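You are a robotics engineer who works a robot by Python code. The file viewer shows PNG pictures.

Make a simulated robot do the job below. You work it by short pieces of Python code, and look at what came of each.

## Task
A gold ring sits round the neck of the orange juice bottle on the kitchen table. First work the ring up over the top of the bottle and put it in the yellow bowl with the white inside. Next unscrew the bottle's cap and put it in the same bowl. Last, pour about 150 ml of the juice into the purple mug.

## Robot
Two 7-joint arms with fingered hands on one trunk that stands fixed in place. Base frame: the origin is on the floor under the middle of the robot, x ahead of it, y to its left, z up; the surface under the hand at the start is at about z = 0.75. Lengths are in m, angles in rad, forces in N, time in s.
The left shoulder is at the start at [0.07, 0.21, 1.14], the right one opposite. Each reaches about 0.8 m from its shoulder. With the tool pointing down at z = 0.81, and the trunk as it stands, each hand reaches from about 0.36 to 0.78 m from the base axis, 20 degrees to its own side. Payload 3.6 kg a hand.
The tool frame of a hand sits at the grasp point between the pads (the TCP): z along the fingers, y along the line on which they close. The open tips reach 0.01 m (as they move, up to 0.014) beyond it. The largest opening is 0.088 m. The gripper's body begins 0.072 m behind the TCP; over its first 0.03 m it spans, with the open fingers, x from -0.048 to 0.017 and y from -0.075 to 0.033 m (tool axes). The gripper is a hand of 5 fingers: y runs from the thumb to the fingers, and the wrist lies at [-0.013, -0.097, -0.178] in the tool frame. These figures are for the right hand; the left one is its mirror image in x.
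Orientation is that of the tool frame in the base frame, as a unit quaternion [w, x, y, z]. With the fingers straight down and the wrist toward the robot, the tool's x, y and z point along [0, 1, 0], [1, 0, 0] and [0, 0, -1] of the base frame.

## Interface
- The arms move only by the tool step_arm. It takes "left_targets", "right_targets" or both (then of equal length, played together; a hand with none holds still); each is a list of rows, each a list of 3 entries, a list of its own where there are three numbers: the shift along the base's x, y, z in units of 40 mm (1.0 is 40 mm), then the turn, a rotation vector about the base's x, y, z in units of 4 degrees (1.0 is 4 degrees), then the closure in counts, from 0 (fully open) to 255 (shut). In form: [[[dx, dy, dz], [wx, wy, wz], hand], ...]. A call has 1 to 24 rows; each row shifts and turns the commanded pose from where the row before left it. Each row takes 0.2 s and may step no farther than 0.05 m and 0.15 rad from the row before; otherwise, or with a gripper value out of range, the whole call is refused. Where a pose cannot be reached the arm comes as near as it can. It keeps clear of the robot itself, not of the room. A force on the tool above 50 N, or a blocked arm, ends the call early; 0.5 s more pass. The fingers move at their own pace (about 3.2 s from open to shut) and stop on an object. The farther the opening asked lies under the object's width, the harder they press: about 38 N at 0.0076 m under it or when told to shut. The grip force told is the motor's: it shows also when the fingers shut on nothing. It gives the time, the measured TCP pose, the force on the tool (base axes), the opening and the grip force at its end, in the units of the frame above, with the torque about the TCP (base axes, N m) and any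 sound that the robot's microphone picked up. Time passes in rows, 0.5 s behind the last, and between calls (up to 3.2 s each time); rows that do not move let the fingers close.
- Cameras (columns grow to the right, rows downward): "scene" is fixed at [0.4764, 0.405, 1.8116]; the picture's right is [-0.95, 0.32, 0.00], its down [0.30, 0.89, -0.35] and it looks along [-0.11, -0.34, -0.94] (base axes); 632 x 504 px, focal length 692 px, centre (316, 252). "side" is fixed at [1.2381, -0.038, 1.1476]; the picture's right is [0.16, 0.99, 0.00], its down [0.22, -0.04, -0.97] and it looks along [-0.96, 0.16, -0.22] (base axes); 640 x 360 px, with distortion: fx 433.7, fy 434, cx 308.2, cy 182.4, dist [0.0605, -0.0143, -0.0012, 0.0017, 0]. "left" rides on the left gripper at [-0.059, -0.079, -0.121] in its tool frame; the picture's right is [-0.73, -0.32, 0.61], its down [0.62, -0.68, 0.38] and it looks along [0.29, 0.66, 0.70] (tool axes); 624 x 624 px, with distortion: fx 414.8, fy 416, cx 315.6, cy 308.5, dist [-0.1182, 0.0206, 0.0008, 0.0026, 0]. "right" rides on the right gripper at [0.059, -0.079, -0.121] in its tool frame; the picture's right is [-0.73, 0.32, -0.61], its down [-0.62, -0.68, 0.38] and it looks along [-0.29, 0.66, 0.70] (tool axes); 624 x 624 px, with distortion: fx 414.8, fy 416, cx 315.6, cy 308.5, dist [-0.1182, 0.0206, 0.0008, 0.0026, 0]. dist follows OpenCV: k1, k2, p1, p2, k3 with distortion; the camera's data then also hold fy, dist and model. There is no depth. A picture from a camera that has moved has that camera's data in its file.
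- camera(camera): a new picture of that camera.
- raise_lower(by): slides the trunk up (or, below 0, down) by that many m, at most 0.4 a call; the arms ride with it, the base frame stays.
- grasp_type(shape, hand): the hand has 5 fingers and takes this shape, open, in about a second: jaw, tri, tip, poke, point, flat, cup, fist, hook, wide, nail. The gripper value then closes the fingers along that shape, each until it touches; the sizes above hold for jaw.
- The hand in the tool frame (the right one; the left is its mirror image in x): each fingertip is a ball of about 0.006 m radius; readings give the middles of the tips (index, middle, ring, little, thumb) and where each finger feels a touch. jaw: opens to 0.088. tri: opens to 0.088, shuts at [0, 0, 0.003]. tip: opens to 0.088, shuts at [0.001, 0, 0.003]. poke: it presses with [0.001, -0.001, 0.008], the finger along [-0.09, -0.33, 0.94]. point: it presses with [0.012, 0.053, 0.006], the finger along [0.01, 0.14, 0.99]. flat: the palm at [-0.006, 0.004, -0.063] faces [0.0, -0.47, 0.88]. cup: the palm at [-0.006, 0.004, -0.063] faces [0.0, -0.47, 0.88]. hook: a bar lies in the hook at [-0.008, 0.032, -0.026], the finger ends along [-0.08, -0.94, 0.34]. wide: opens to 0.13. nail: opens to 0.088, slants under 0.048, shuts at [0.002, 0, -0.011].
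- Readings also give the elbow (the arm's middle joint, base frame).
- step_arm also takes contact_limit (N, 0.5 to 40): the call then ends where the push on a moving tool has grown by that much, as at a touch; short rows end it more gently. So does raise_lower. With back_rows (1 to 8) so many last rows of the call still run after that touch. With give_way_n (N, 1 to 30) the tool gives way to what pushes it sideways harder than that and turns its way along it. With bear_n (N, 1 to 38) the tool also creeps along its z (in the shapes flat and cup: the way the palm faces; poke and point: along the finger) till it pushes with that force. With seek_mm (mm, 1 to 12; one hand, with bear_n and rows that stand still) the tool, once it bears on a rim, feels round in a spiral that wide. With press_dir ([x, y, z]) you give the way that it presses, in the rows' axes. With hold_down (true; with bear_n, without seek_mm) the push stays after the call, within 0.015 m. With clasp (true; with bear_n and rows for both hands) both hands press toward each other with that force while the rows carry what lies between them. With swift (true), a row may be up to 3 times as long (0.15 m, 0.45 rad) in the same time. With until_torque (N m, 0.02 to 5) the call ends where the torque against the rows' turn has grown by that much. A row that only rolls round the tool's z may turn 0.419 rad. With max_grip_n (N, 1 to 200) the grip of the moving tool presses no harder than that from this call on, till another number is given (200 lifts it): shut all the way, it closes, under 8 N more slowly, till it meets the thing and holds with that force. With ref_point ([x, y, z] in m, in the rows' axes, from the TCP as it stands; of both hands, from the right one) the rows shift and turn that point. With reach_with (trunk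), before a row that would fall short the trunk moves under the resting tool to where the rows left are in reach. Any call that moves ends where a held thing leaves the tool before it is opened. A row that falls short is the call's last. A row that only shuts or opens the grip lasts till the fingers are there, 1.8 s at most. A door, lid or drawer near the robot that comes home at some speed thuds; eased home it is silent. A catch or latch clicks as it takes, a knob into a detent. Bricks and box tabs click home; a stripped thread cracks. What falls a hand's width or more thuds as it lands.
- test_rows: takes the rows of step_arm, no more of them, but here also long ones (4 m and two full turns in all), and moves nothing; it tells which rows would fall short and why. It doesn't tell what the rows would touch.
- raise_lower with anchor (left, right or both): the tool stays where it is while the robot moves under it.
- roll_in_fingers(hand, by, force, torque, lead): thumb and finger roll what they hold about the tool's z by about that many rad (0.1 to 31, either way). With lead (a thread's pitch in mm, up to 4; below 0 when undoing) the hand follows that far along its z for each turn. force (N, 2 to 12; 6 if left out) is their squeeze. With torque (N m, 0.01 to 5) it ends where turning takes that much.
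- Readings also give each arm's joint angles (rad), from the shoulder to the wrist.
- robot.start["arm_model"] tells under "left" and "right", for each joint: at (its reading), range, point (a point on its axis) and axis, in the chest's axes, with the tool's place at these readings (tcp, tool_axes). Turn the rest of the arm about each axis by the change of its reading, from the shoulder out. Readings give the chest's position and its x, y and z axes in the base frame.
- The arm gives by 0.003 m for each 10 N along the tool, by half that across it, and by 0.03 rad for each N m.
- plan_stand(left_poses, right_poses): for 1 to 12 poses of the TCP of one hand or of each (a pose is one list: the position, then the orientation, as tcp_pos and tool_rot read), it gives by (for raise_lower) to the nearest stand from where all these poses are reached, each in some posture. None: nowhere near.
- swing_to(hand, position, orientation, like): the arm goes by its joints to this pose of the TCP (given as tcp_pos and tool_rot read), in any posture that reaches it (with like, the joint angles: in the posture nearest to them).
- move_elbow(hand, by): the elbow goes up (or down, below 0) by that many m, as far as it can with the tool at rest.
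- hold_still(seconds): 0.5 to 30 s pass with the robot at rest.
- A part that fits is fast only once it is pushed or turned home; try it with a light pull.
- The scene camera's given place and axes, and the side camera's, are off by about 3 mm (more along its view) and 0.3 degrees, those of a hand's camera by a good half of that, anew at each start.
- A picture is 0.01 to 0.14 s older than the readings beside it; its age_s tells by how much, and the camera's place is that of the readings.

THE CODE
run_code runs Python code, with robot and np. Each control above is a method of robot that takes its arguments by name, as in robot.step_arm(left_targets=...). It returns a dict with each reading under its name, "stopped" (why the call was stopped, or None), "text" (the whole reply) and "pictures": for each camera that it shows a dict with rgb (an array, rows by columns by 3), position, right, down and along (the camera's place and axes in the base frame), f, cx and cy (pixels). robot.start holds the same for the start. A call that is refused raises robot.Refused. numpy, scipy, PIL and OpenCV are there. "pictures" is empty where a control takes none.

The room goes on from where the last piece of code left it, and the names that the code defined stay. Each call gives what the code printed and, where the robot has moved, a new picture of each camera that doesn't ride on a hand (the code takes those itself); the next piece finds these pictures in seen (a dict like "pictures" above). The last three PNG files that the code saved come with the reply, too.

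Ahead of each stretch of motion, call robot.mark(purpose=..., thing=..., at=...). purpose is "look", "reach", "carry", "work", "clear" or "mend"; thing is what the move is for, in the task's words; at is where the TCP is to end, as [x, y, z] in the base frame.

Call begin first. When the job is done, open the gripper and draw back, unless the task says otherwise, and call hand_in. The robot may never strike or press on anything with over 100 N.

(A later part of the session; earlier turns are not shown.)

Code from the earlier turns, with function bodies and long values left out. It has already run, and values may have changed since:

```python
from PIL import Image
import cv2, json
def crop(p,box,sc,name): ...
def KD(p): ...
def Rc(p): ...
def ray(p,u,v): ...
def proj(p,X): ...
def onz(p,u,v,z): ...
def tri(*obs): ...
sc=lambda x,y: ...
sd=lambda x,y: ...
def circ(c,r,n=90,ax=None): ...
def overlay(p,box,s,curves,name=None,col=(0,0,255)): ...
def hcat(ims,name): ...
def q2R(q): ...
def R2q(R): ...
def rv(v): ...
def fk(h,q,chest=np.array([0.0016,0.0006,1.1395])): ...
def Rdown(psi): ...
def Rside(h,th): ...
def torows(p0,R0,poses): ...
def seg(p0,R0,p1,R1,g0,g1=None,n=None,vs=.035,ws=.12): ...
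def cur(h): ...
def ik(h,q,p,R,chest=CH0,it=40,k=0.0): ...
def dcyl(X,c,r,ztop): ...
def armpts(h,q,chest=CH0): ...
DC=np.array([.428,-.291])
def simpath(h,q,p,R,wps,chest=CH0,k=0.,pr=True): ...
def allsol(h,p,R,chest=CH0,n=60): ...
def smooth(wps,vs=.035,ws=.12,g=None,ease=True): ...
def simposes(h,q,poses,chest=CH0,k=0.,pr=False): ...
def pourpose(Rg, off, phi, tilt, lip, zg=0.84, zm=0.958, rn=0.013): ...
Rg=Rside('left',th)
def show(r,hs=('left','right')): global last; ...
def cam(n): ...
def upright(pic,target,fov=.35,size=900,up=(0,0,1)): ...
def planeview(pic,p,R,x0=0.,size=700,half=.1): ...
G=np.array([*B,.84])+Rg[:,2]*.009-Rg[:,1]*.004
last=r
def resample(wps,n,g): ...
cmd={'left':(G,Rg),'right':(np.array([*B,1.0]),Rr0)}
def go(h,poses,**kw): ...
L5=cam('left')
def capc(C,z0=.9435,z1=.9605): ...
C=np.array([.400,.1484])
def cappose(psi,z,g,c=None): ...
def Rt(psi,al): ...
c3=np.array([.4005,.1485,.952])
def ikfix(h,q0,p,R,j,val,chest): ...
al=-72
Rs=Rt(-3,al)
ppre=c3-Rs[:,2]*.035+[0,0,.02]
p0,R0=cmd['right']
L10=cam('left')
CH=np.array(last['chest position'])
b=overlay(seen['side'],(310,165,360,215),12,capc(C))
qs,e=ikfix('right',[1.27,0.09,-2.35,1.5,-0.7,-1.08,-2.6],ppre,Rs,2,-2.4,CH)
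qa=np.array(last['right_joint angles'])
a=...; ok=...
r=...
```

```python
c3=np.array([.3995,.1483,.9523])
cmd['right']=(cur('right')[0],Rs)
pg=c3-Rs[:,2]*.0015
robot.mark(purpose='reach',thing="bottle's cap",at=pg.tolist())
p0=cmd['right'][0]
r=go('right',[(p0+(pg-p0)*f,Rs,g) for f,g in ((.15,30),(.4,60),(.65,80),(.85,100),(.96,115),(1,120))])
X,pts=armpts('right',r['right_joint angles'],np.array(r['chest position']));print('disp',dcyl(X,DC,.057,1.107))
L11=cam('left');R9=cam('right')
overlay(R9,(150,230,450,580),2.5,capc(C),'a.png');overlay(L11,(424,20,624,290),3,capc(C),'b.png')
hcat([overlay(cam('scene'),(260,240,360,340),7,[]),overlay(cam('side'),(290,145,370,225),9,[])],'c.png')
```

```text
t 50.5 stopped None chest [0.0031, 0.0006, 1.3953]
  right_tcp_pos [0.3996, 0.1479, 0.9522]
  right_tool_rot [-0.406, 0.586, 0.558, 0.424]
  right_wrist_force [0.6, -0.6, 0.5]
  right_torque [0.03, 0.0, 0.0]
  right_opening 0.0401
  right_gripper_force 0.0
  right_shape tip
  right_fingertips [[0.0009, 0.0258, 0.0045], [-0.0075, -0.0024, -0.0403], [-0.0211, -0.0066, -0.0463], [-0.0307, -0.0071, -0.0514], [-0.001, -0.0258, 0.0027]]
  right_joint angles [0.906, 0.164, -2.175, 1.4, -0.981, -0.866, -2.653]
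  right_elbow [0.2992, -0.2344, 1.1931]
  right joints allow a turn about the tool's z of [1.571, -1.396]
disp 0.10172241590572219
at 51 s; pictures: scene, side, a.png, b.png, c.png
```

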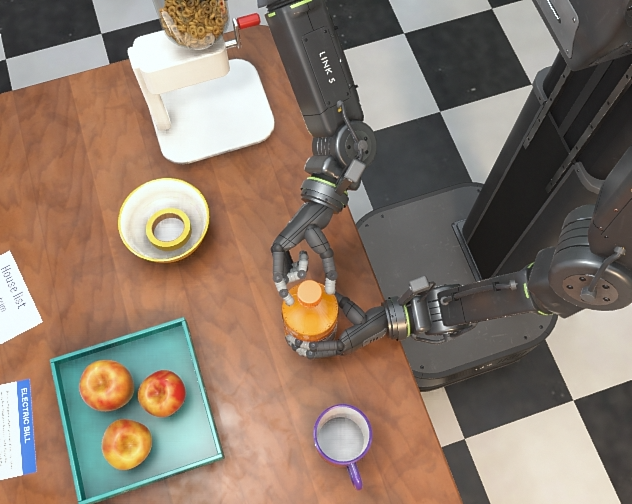

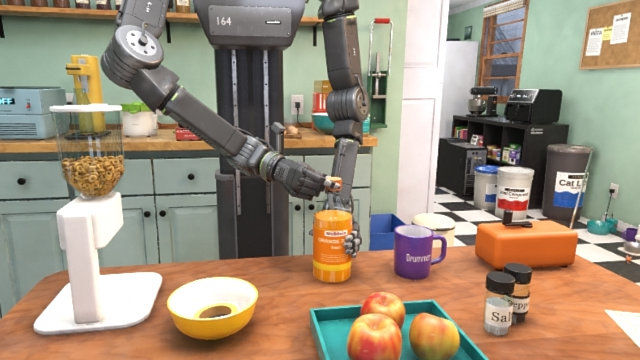

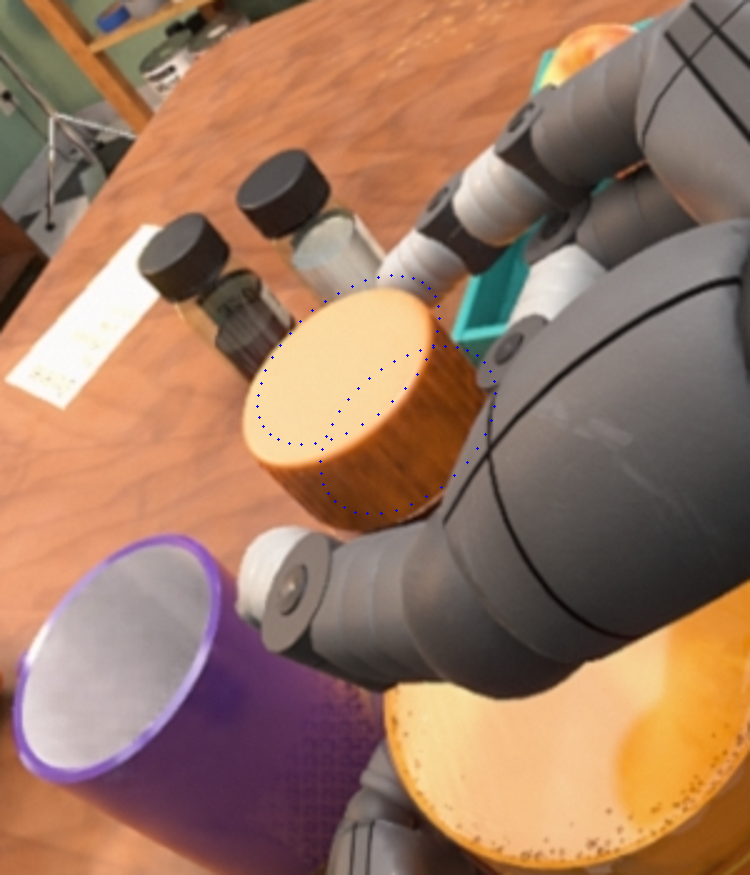

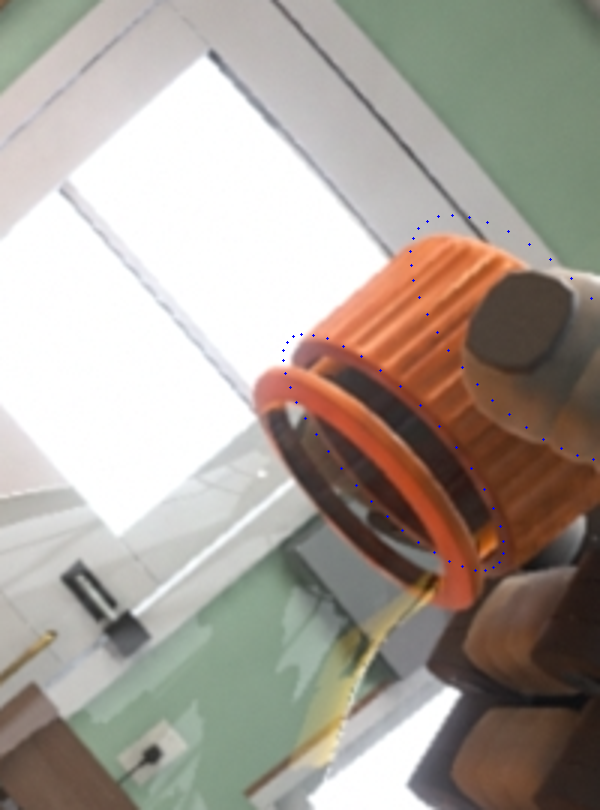

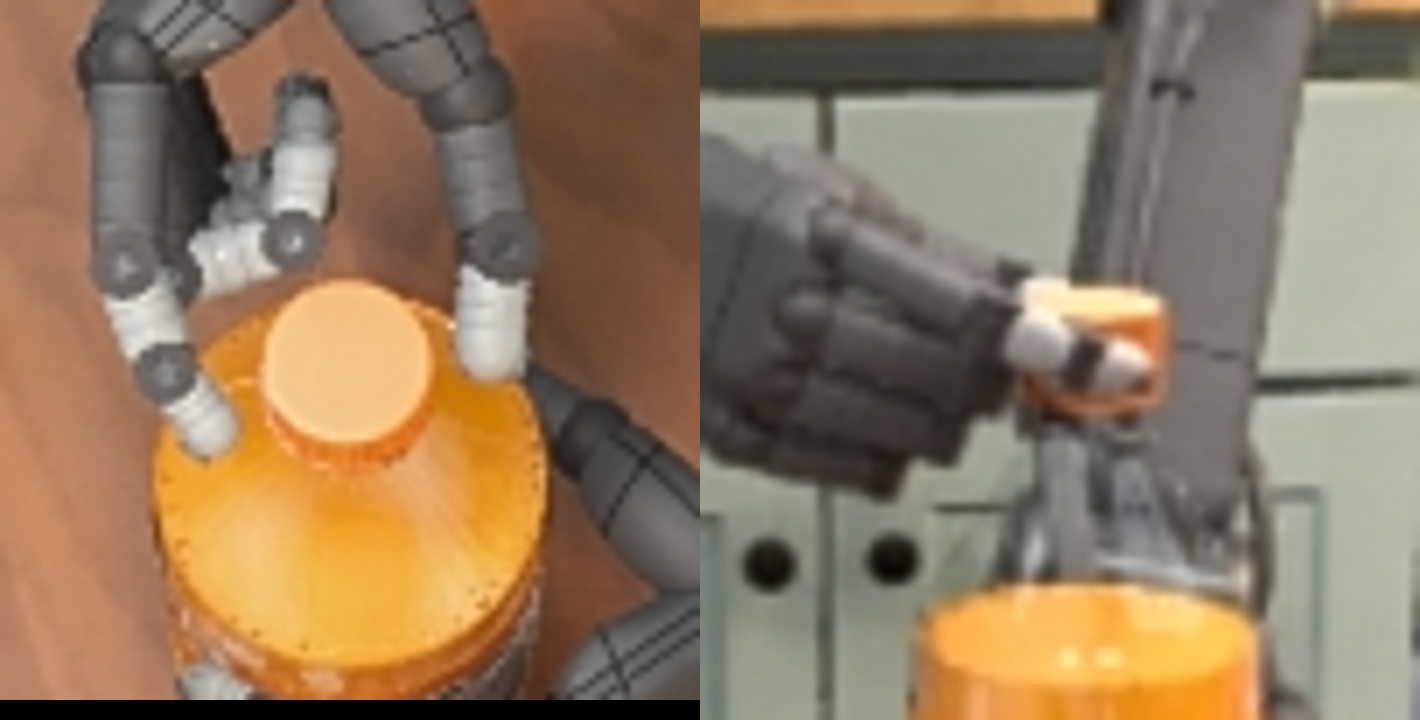

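```python
cmd['right']=(cur('right')[0],Rs)
pg=np.array([.3996,.1488,.9520])
r=go('right',[(pg,Rs,150),(pg,Rs,255)])
L11=cam('left');S11=cam('scene')
if r['right_gripper_force']>30 and r['right_opening']>.018:
    robot.mark(purpose='work',thing="bottle's cap",at=pg.tolist())
    r=go('right',[(pg,Rt(a,al),255) for a in (0,4,9,14,18,22)])
    print(r['left_torque'],r['left_wrist_force'])
X,pts=armpts('right',r['right_joint angles'],np.array(r['chest position']));print('disp',dcyl(X,DC,.057,1.107))
L12=cam('left');S12=cam('scene')
hcat([overlay(x,(474,50,624,250),4,[]) for x in (L11,L12)],'b.png')
hcat([overlay(x,(260,240,360,340),7,[]) for x in (S11,S12)],'c.png')
hcat([overlay(x,(0,0,624,624),1,[]) for x in (L11,L12)],'a.png')
```

```text
t 52.5 stopped None chest [0.003, 0.0008, 1.3954]
  right_tcp_pos [0.399, 0.1496, 0.9522]
  right_tool_rot [-0.406, 0.586, 0.558, 0.424]
  right_wrist_force [-2.8, 0.4, 0.5]
  right_torque [-0.02, -0.02, 0.02]
  right_opening 0.0262
  right_gripper_force 37.8
  right_shape tip
  right_fingertips [[-0.0004, 0.0229, 0.0026], [-0.0065, -0.0024, -0.0459], [-0.021, -0.0057, -0.0517], [-0.0298, -0.007, -0.0552], [-0.0002, -0.014, 0.0015]]
  right_touch [[0.0003, 0.0201, 0.0021], None, None, None, [-0.0001, -0.0114, 0.0012]]
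  right_joint angles [0.89, 0.173, -2.15, 1.401, -0.993, -0.852, -2.67]
  right_elbow [0.2991, -0.2413, 1.1925]
  right joints allow a turn about the tool's z of [1.571, -1.396]
t 54.2 stopped None chest [0.0031, 0.0002, 1.3944]
  right_tcp_pos [0.3976, 0.1494, 0.9509]
  right_tool_rot [-0.488, 0.453, 0.67, 0.328]
  right_wrist_force [-3.7, 3.5, 0.3]
  right_torque [0.04, -0.05, -0.11]
  right_opening 0.0249
  right_gripper_force 38.0
  right_shape tip
  right_fingertips [[-0.0005, 0.0217, 0.0011], [-0.0072, -0.0012, -0.0484], [-0.0208, -0.0037, -0.0541], [-0.0298, -0.0043, -0.0587], [0.0015, -0.0102, 0.0003]]
  right_touch [[0.0003, 0.0185, 0.0006], [-0.0062, 0.0128, -0.0225], None, None, [0.0013, -0.0081, -0.0011]]
  right_joint angles [0.983, 0.169, -2.173, 1.21, -1.772, -0.546, -1.957]
  right_elbow [0.3145, -0.2358, 1.211]
  right joints allow a turn about the tool's z of [0.349, -0.698]
[0.1, 0.13, 0.01] [4.9, -3.9, 3.6]
disp 0.07828794614040462
at 54 s; pictures: scene, side, b.png, c.png, a.png
```

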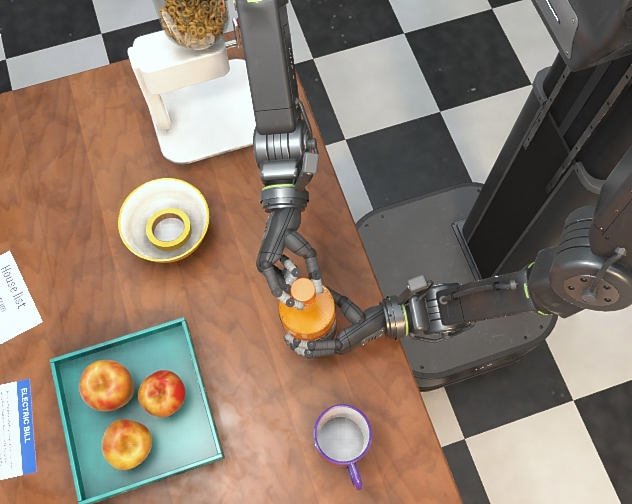

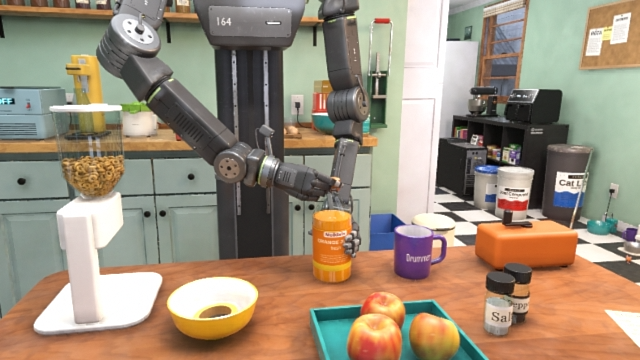

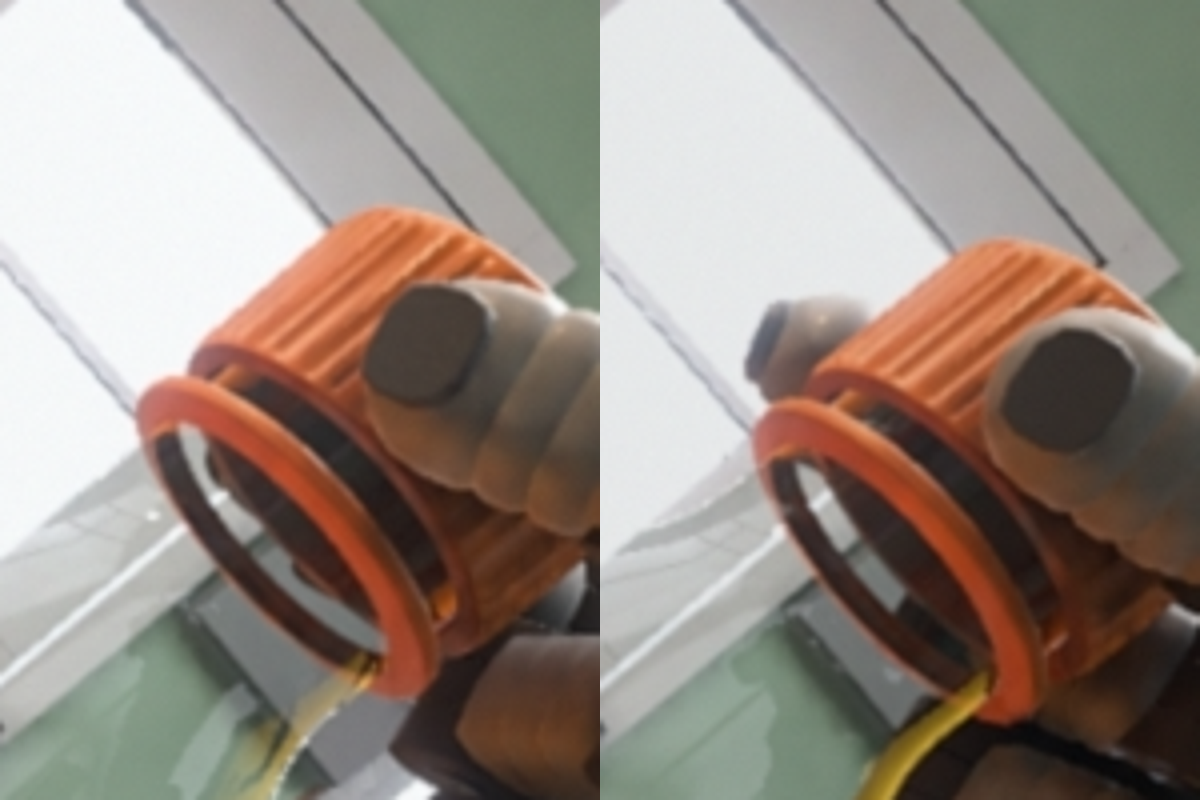

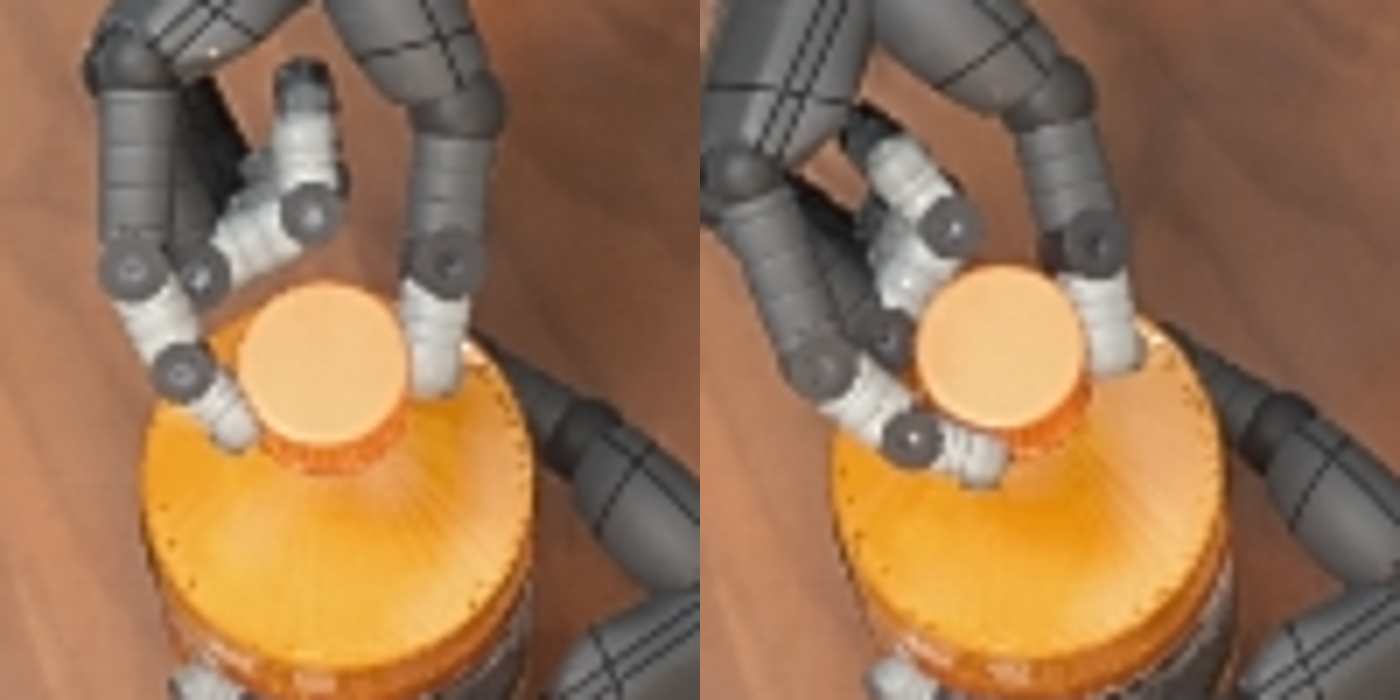

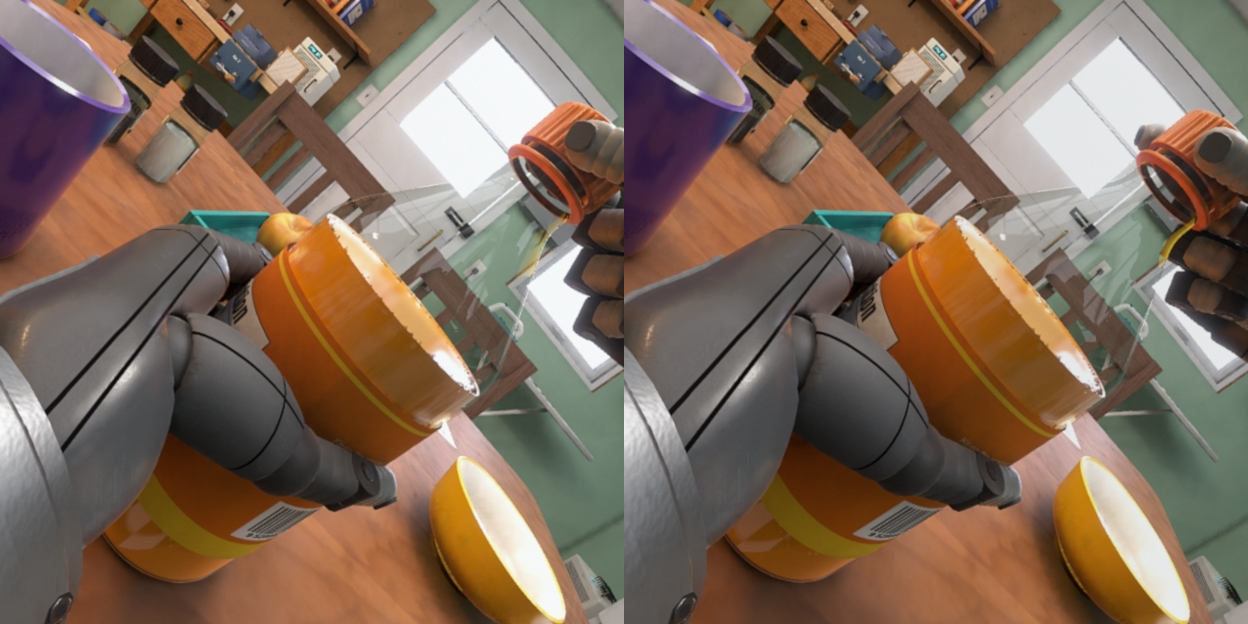

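```python
def rotcrop(p,c,ang=-48,s=9,w=130,h=100):
    Mx=cv2.getRotationMatrix2D((float(c[0]),float(c[1])),-ang,s);Mx[:,2]+=np.array([w*s/2,h*s*.7])-np.array(c)
    return Image.fromarray(cv2.warpAffine(np.asarray(p['rgb']).astype(np.uint8),Mx,(w*s,h*s),flags=cv2.INTER_CUBIC))
ims=[rotcrop(L5,(547,184),s=6),rotcrop(L10,(547,184),s=6),rotcrop(L11,(546,184),s=6),rotcrop(L12,(548,190),s=6)]
hcat(ims[:2],'a.png');hcat(ims[2:],'b.png')
show(last,('left',))
```

```text
t 54.2 stopped None chest [0.0031, 0.0002, 1.3944]
  left_tcp_pos [0.4053, 0.1378, 0.8421]
  left_tool_rot [0.653, 0.272, 0.654, -0.268]
  left_wrist_force [4.9, -3.9, 3.6]
  left_torque [0.1, 0.13, 0.01]
  left_opening 0.0721
  left_gripper_force 37.9
  left_shape wide
  left_fingertips [[-0.0052, 0.0447, 0.002], [0.0094, 0.0426, 0.0036], [0.0229, 0.0443, 0.0012], [0.036, 0.047, -0.0171], [-0.0012, -0.0394, 0.0031]]
  left_touch [[-0.0057, 0.0419, -0.0167], [0.0085, 0.0409, 0.0023], [0.0234, 0.0408, 0.0016], None, [-0.0008, -0.0349, -0.0183]]
  left_joint angles [-0.007, 0.202, -0.73, 0.691, 0.703, 1.049, 1.337]
  left_elbow [0.0919, 0.2514, 1.0932]
at 54 s; pictures: a.png, b.png
```

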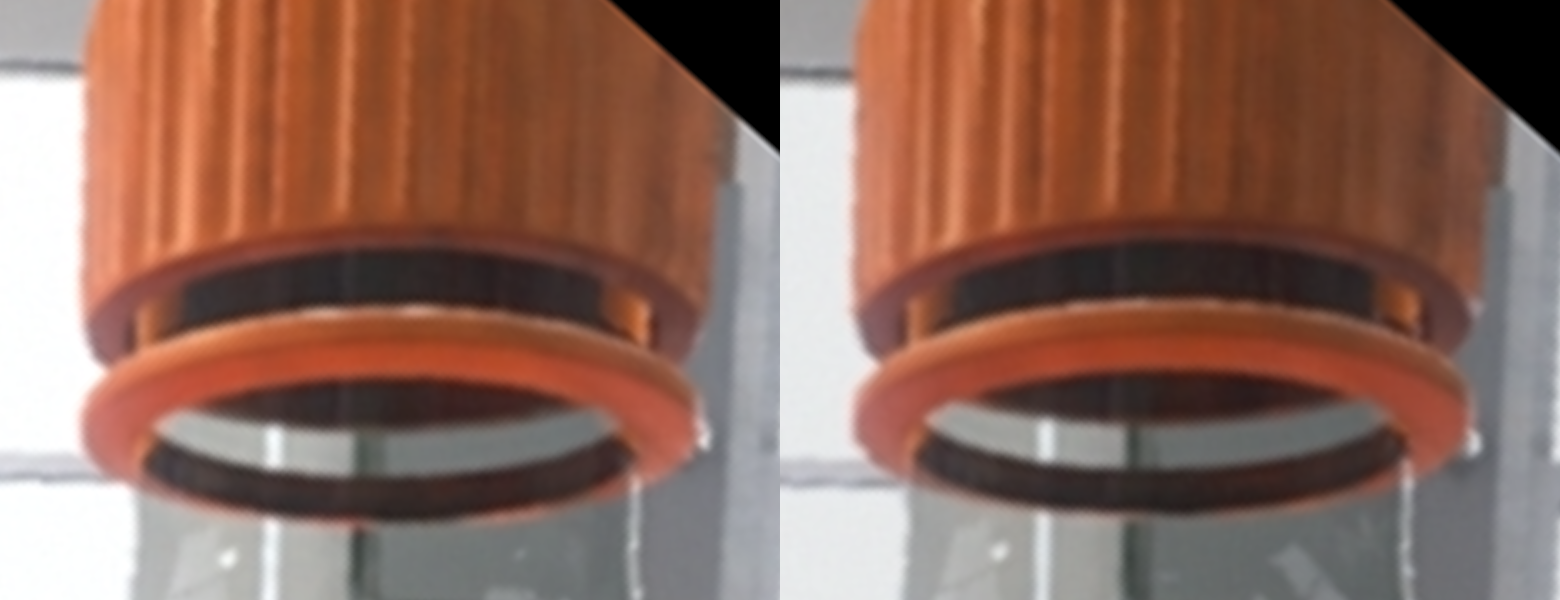

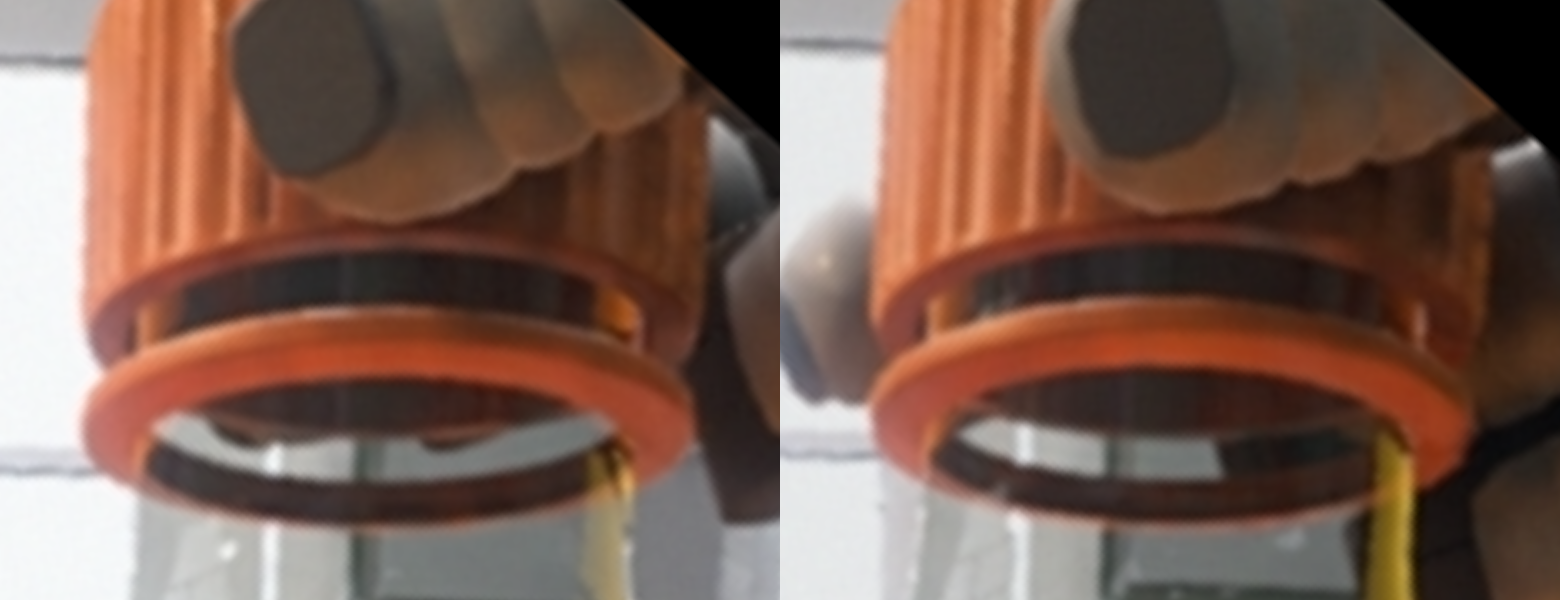

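```python
def sidepose(psi,off,g=255,z=.952):
    R=Rt(psi,al);p=np.array([c3[0],c3[1],z])-R@np.array(off);p[2]=z
    return (p,R,g)
offs=np.array([0,.005,-.007])
ps=[sidepose(a,offs*f) for a,f in ((26,.4),(31,.8),(36,1),(41,1),(46,1))]
t=robot.test_rows(right_targets=torows(*cmd['right'],ps+[sidepose(a,offs) for a in (51,56,61,66)]))['text'];print(t)
t=robot.test_rows(right_targets=torows(*cmd['right'],ps))['text']
if t.startswith('every'):
    r=go('right',ps);print(r['left_torque'],r['left_wrist_force'])
X,pts=armpts('right',r['right_joint angles'],np.array(r['chest position']));print('disp',dcyl(X,DC,.057,1.107))
L13=cam('left');S13=cam('scene')
hcat([rotcrop(L12,(548,190),s=6),rotcrop(L13,(548,187),s=6)],'b.png')
hcat([overlay(x,(260,240,360,340),7,[]) for x in (S12,S13)],'c.png')
hcat([overlay(x,(0,0,624,624),1,[]) for x in (L12,L13)],'a.png')
```

```text
right hand would fall short: row 8, 9 (row 8: the arm is stretched; short by 0.001 m and 0.07 rad; the last pose is in reach with the trunk moved by -0.15 m; with reach_with the robot looks for a place from which the rows are in reach)
right fingertips at the last pose, as now bent (base frame): [[0.399, 0.165, 0.952], [0.435, 0.124, 0.961], [0.443, 0.118, 0.949], [0.449, 0.114, 0.941], [0.387, 0.136, 0.953]]
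t 55.7 stopped None chest [0.003, 0.0007, 1.3947]
  right_tcp_pos [0.3915, 0.1485, 0.953]
  right_tool_rot [-0.543, 0.308, 0.749, 0.224]
  right_wrist_force [-0.6, 1.1, 0.3]
  right_torque [-0.02, -0.1, -0.59]
  right_opening 0.0237
  right_gripper_force 37.6
  right_shape tip
  right_fingertips [[0.0002, 0.0203, 0.0011], [-0.0066, -0.0029, -0.0515], [-0.0208, -0.0037, -0.0541], [-0.0298, -0.0043, -0.0587], [0.0017, -0.0101, 0.0006]]
  right_touch [[-0.0006, 0.0182, -0.0008], [-0.0072, 0.0144, -0.0215], None, None, [0.0022, -0.0087, -0.0032]]
  right_joint angles [1.033, -0.021, -2.334, 0.806, -2.457, -0.838, -1.213]
  right_elbow [0.3241, -0.1839, 1.2214]
  right joints allow a turn about the tool's z of [0.873, -0.175]
[0.11, -0.04, 0.56] [-0.3, -3.6, 2.6]
disp 0.10374554751596494
at 56 s; pictures: scene, side, b.png, c.png, a.png
```

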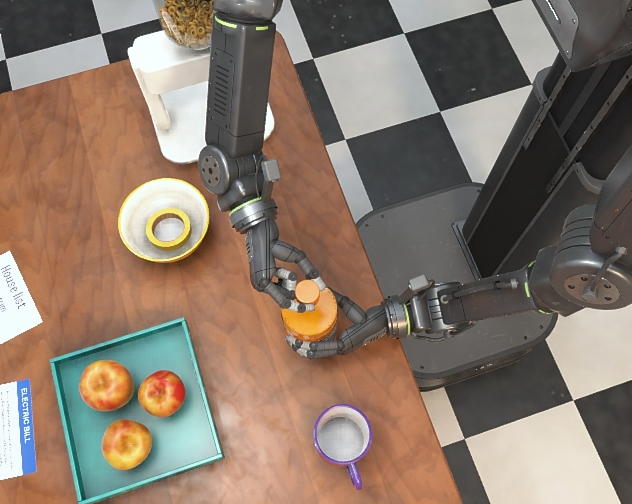

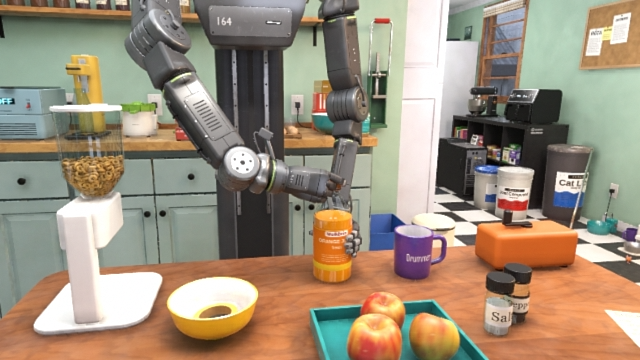

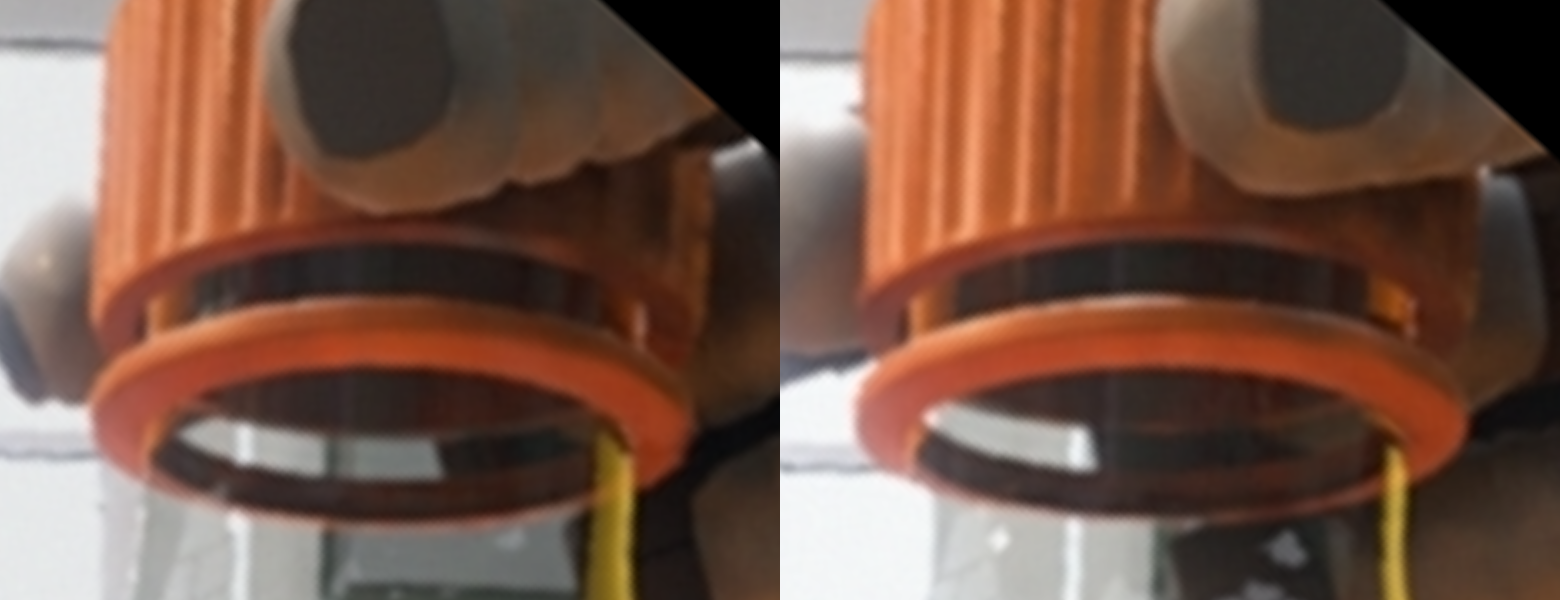

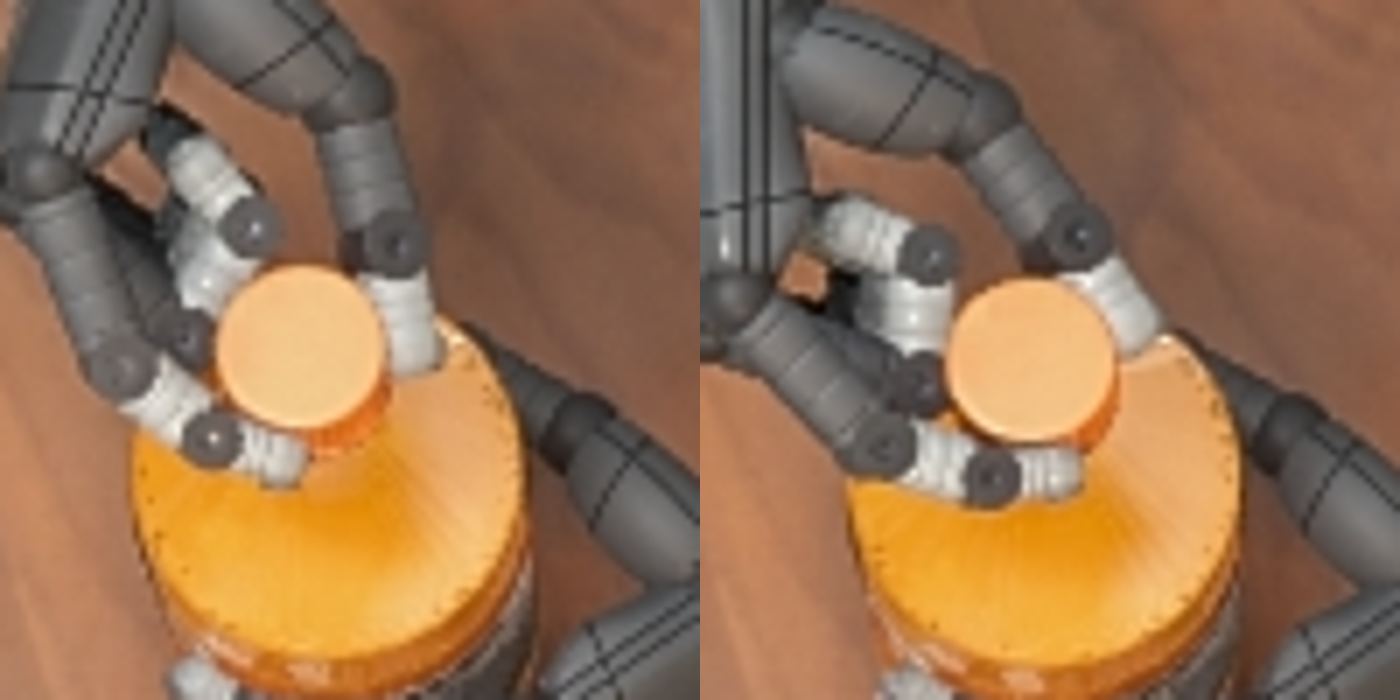

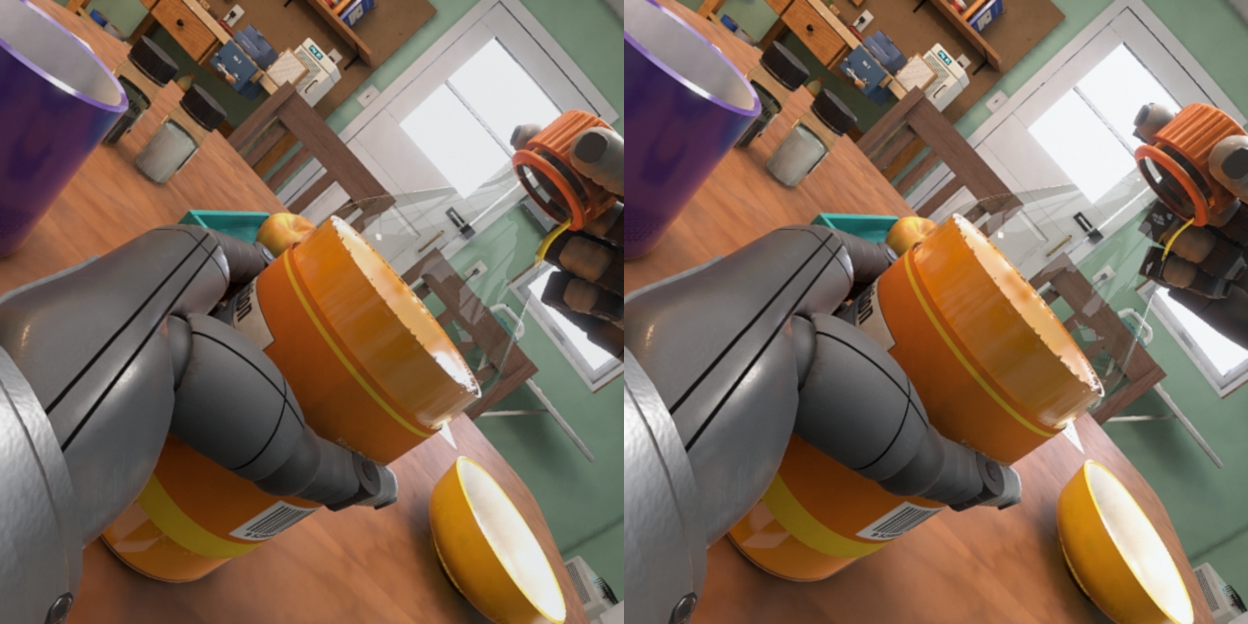

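```python
def prof(p,c):
    im=np.asarray(rotcrop(p,c,s=6)).astype(float)
    out=[]
    for x0 in (230,280,330,380):
        col=im[:,x0:x0+30,0].mean(1);g=np.gradient(cv2.GaussianBlur(col[:,None],(1,0),sigmaX=0,sigmaY=2)[:,0]) if False else np.gradient(np.convolve(col,np.ones(7)/7,'same'))
        def cen(sg,a,b):
            i=a+np.argmax(sg*g[a:b]);w=np.maximum(sg*g[i-8:i+9],0);return (w*np.arange(i-8,i+9)).sum()/w.sum()
        e2=cen(1,285,335);e1=cen(-1,215,285);e3=cen(-1,350,410)
        out.append((round(e2-e1,1),round(e3-e1,1)))
    return out
for n,p,c in (('L5',L5,(547,184)),('L10',L10,(547,184)),('L11',L11,(546,184)),('L12',L12,(548,190)),('L13',L13,(548,187))):
    print(n,np.array(prof(p,c)).T.tolist())
def enh(p,c):
    im=np.asarray(rotcrop(p,c,s=6)).astype(float)[60:330]
    g=im[...,:2].sum(2);g=g/(cv2.GaussianBlur(g,(0,0),25)+1);return np.clip((g-1)*900+128,0,255).astype(np.uint8)
Image.fromarray(np.vstack([enh(L5,(547,184)),enh(L10,(546,183)),enh(L12,(549,191)),enh(L13,(547.5,186))])).save('a.png')
R13=cam('right');overlay(R13,(150,230,450,580),3,[],'b.png')
print(last['text'])
```

```text
L5 [[55.1, 55.4, 57.1, 57.1], [126.2, 127.6, 128.3, 129.0]]
L10 [[54.7, 55.6, 57.3, 58.9], [126.8, 128.5, 129.0, 130.1]]
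L11 [[78.3, 53.8, 55.0, 82.4], [149.6, 125.8, 126.4, 153.9]]
L12 [[75.8, 51.4, 52.6, 53.9], [148.0, 121.3, 122.9, 124.2]]
L13 [[53.8, 54.1, 55.1, 56.5], [125.2, 126.2, 127.3, 127.9]]
time: 55.7
left_tcp_pos: [0.4039, 0.1402, 0.8413]
left_tool_rot: [0.656, 0.267, 0.655, -0.263]
left_wrist_force: [-0.3, -3.6, 2.6]
left_torque: [0.11, -0.04, 0.56]
left_opening: 0.0721
left_gripper_force: 37.7
left_shape: wide
left_fingertips: [[-0.0052, 0.0447, 0.002], [0.0094, 0.0426, 0.0036], [0.0229, 0.0443, 0.0012], [0.036, 0.047, -0.0171], [-0.0012, -0.0394, 0.0031]]
left_touch: [[-0.0052, 0.0414, -0.0186], [0.0092, 0.0411, 0.002], [0.0231, 0.0414, 0.0015], -, [-0.0005, -0.0347, -0.0185]]
left_joint angles: [-0.01, 0.195, -0.723, 0.682, 0.709, 1.058, 1.333]
left_elbow: [0.0882, 0.2511, 1.0925]
right_tcp_pos: [0.3915, 0.1485, 0.953]
right_tool_rot: [-0.543, 0.308, 0.749, 0.224]
right_wrist_force: [-0.6, 1.1, 0.3]
right_torque: [-0.02, -0.1, -0.59]
right_opening: 0.0237
right_gripper_force: 37.6
right_shape: tip
right_fingertips: [[0.0002, 0.0203, 0.0011], [-0.0066, -0.0029, -0.0515], [-0.0208, -0.0037, -0.0541], [-0.0298, -0.0043, -0.0587], [0.0017, -0.0101, 0.0006]]
right_touch: [[-0.0006, 0.0182, -0.0008], [-0.0072, 0.0144, -0.0215], -, -, [0.0022, -0.0087, -0.0032]]
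right_joint angles: [1.033, -0.021, -2.334, 0.806, -2.457, -0.838, -1.213]
right_elbow: [0.3241, -0.1839, 1.2214]
right joints allow a turn about the tool's z of: [0.873, -0.175]
trunk travel left (down, up): [-0.931, 0.009]
chest position: [0.003, 0.0007, 1.3947]
chest axes: [[1.0, 0.0, -0.0021], [0.0, 1.0, -0.0008], [0.0021, 0.0008, 1.0]]
at 56 s; pictures: a.png, b.png
```

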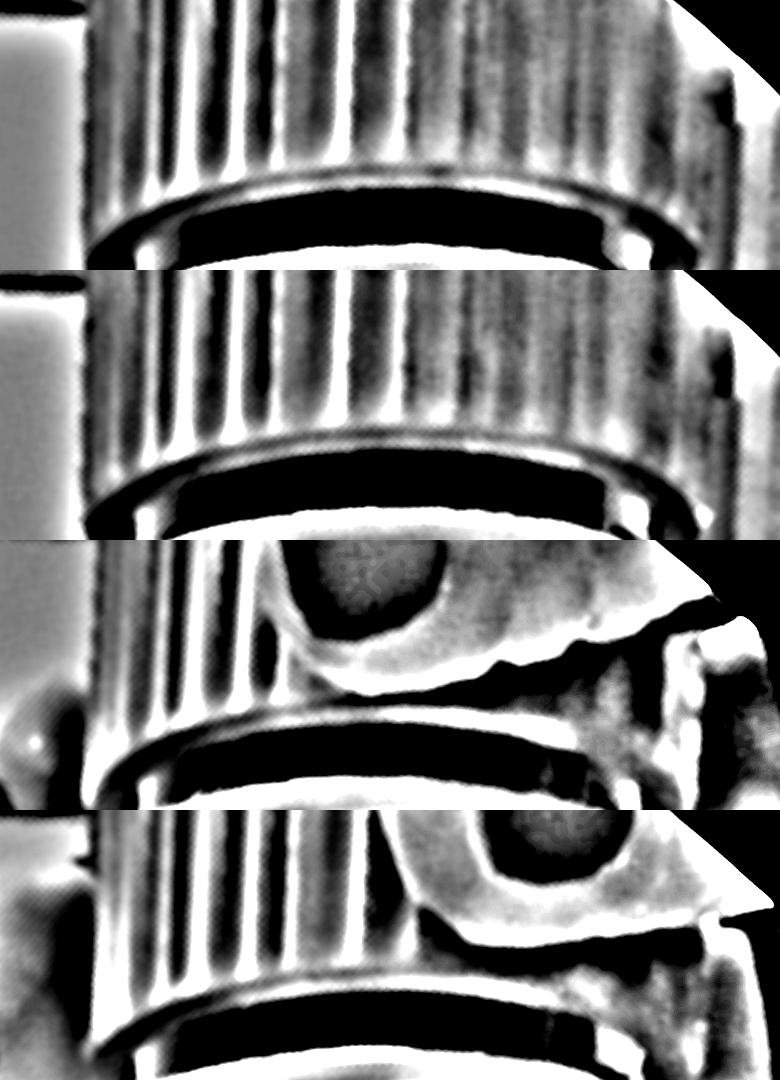

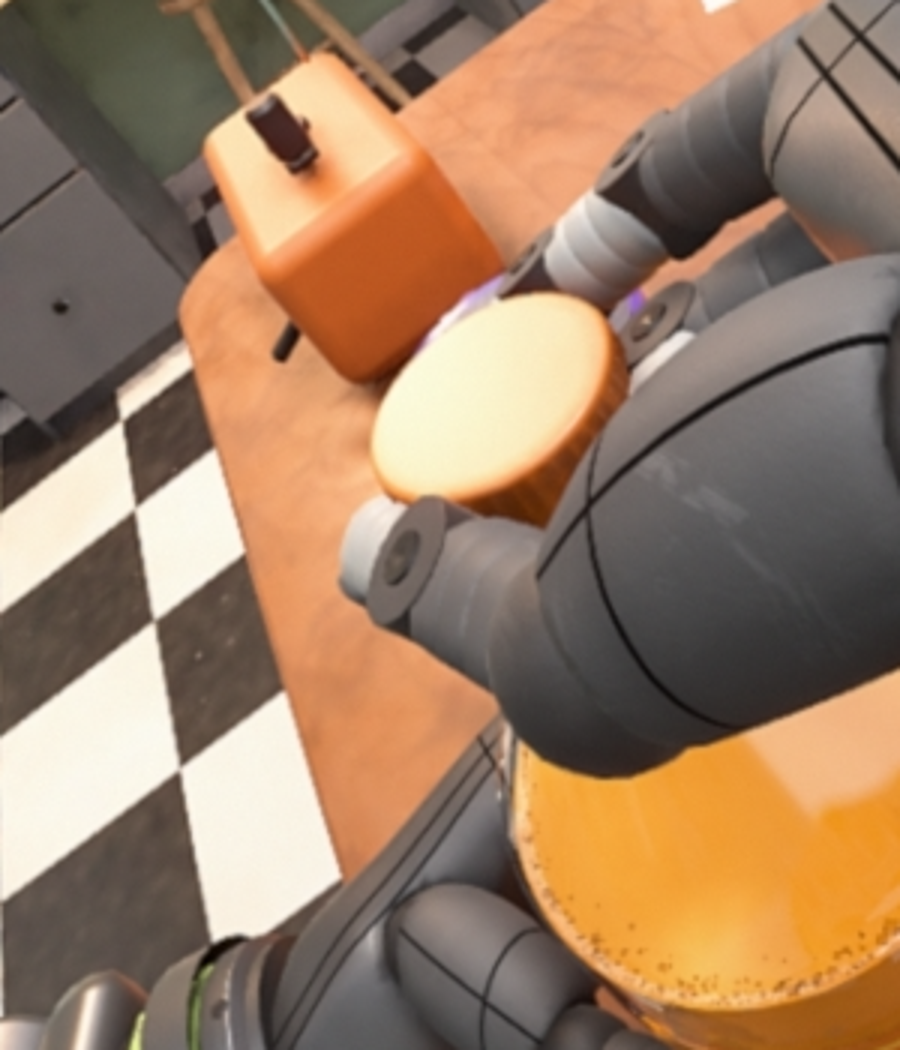

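```python
r0=robot.camera(camera='left');print({k:v for k,v in r0.items() if 'torque' in k or k=='time'})
cmd['right']=(cmd['right'][0],cmd['right'][1])
r=go('right',[(*cmd['right'],255)]*3,max_grip_n=16);print(r['left_torque'],r['left_mean force'])
```

```text
{}
t 56.8 stopped None chest [0.0029, 0.0003, 1.3954]
  right_tcp_pos [0.3905, 0.1507, 0.9531]
  right_tool_rot [-0.546, 0.306, 0.748, 0.222]
  right_wrist_force [0.3, 4.6, 0.2]
  right_mean force [0.4, 3.43, 0.01]
  right_torque [0.06, 0.04, -0.25]
  right_opening 0.0187
  right_gripper_force 16.7
  right_shape tip
  right_fingertips [[0.0006, 0.0149, 0.0029], [-0.0072, -0.0024, -0.0506], [-0.0221, -0.003, -0.0559], [-0.0305, -0.0052, -0.0604], [-0.0001, -0.0138, 0.0017]]
  right_touch [[-0.0007, 0.0129, -0.0004], [-0.0067, 0.009, -0.0228], None, None, [0.0, -0.0122, -0.0029]]
  right_joint angles [1.035, -0.024, -2.339, 0.798, -2.461, -0.848, -1.203]
  right_elbow [0.3228, -0.1785, 1.2244]
  right joints allow a turn about the tool's z of [0.873, -0.175]
[0.23, -0.11, 0.3] [-0.91, -4.55, 2.3]
at 57 s; pictures: scene, side
```

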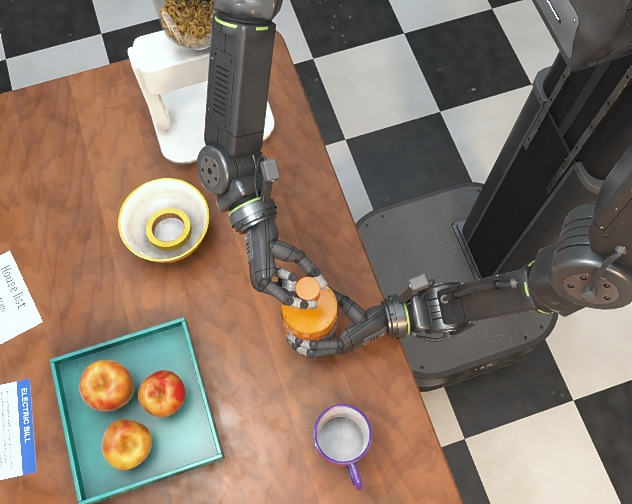

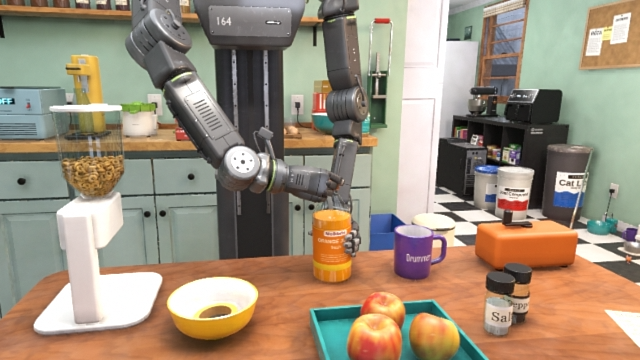

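```python
def go2(pl,pr,**kw):
    r=robot.step_arm(left_targets=torows(*cmd['left'],pl),right_targets=torows(*cmd['right'],pr),**kw)
    cmd['left']=(np.array(pl[-1][0]),pl[-1][1]);cmd['right']=(np.array(pr[-1][0]),pr[-1][1]);show(r)
    if r['stopped']:cmd['left']=cur('left');cmd['right']=cur('right')
    return r
Gl=np.array([.404,.1392,.8401]);cmd['left']=(Gl,Rg);Bc=np.array([.4005,.148,.8401])
def leftturn(d):
    Rz=rv([0,0,np.radians(d)]);return (Bc+Rz@(Gl-Bc),Rz@Rg,255)
offs=np.array([0,.003,-.014])
pr=[sidepose(46,[0,.004,-.010]),sidepose(46,offs),sidepose(46,offs)]+[sidepose(a,offs) for a in (48,50,52,54)]
pl=[leftturn(d) for d in (0,0,0,-2,-5,-8,-11)]
t=robot.test_rows(left_targets=torows(*cmd['left'],pl),right_targets=torows(*cmd['right'],pr))['text'];print(t)
S14=cam('scene')
if t.startswith('every'):
    r=go2(pl,pr,max_grip_n=200)
L15=cam('left');S15=cam('scene')
hcat([rotcrop(L13,(548,187),s=6),rotcrop(L15,(547,184),s=6)],'b.png')
hcat([overlay(x,(260,240,360,340),7,[]) for x in (S14,S15)],'c.png')
hcat([overlay(x,(0,0,624,624),1,[]) for x in (L13,L15)],'a.png')
```

```text
every row is in reach
left fingertips at the last pose, as now bent (base frame): [[0.439, 0.164, 0.846], [0.439, 0.161, 0.832], [0.439, 0.165, 0.818], [0.431, 0.182, 0.805], [0.37, 0.116, 0.84]]
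right fingertips at the last pose, as now bent (base frame): [[0.393, 0.167, 0.951], [0.427, 0.121, 0.961], [0.433, 0.116, 0.949], [0.438, 0.11, 0.941], [0.377, 0.143, 0.952]]
t 58.8 stopped None chest [0.0028, 0.0007, 1.3962]
  left_tcp_pos [0.4005, 0.1403, 0.8411]
  left_tool_rot [0.63, 0.328, 0.626, -0.323]
  left_wrist_force [-1.6, -0.5, -0.7]
  left_torque [0.01, -0.08, 0.66]
  left_opening 0.072
  left_gripper_force 38.2
  left_shape wide
  left_fingertips [[-0.0052, 0.0447, 0.002], [0.0094, 0.0426, 0.0036], [0.023, 0.045, 0.0009], [0.036, 0.047, -0.0171], [-0.0002, -0.0386, 0.0031]]
  left_touch [[-0.0057, 0.0403, -0.0188], [0.0094, 0.0402, 0.0021], [0.0239, 0.0411, 0.0006], None, [-0.001, -0.0356, -0.0175]]
  left_joint angles [0.058, 0.258, -0.841, 0.611, 0.606, 1.084, 1.492]
  left_elbow [0.1063, 0.2703, 1.0944]
  right_tcp_pos [0.3886, 0.1546, 0.9512]
  right_tool_rot [-0.557, 0.256, 0.768, 0.185]
  right_wrist_force [1.6, 0.2, 2.7]
  right_torque [-0.02, -0.22, -0.51]
  right_opening 0.0181
  right_gripper_force 38.2
  right_shape tip
  right_fingertips [[0.0019, 0.0132, 0.0021], [-0.0066, -0.0017, -0.0534], [-0.0221, -0.003, -0.0559], [-0.0311, -0.0049, -0.0586], [0.0025, -0.0128, 0.0018]]
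  right_touch [[0.0018, 0.014, -0.0014], [-0.007, 0.0073, -0.0247], None, None, [0.001, -0.013, -0.0065]]
  right_joint angles [0.958, -0.133, -2.314, 0.511, -2.684, -1.038, -1.025]
  right_elbow [0.304, -0.1472, 1.2062]
  left joints allow a turn about the tool's z of [0.0, -1.571]
  right joints allow a turn about the tool's z of [0.873, 0.0]
at 59 s; pictures: scene, side, b.png, c.png, a.png
```

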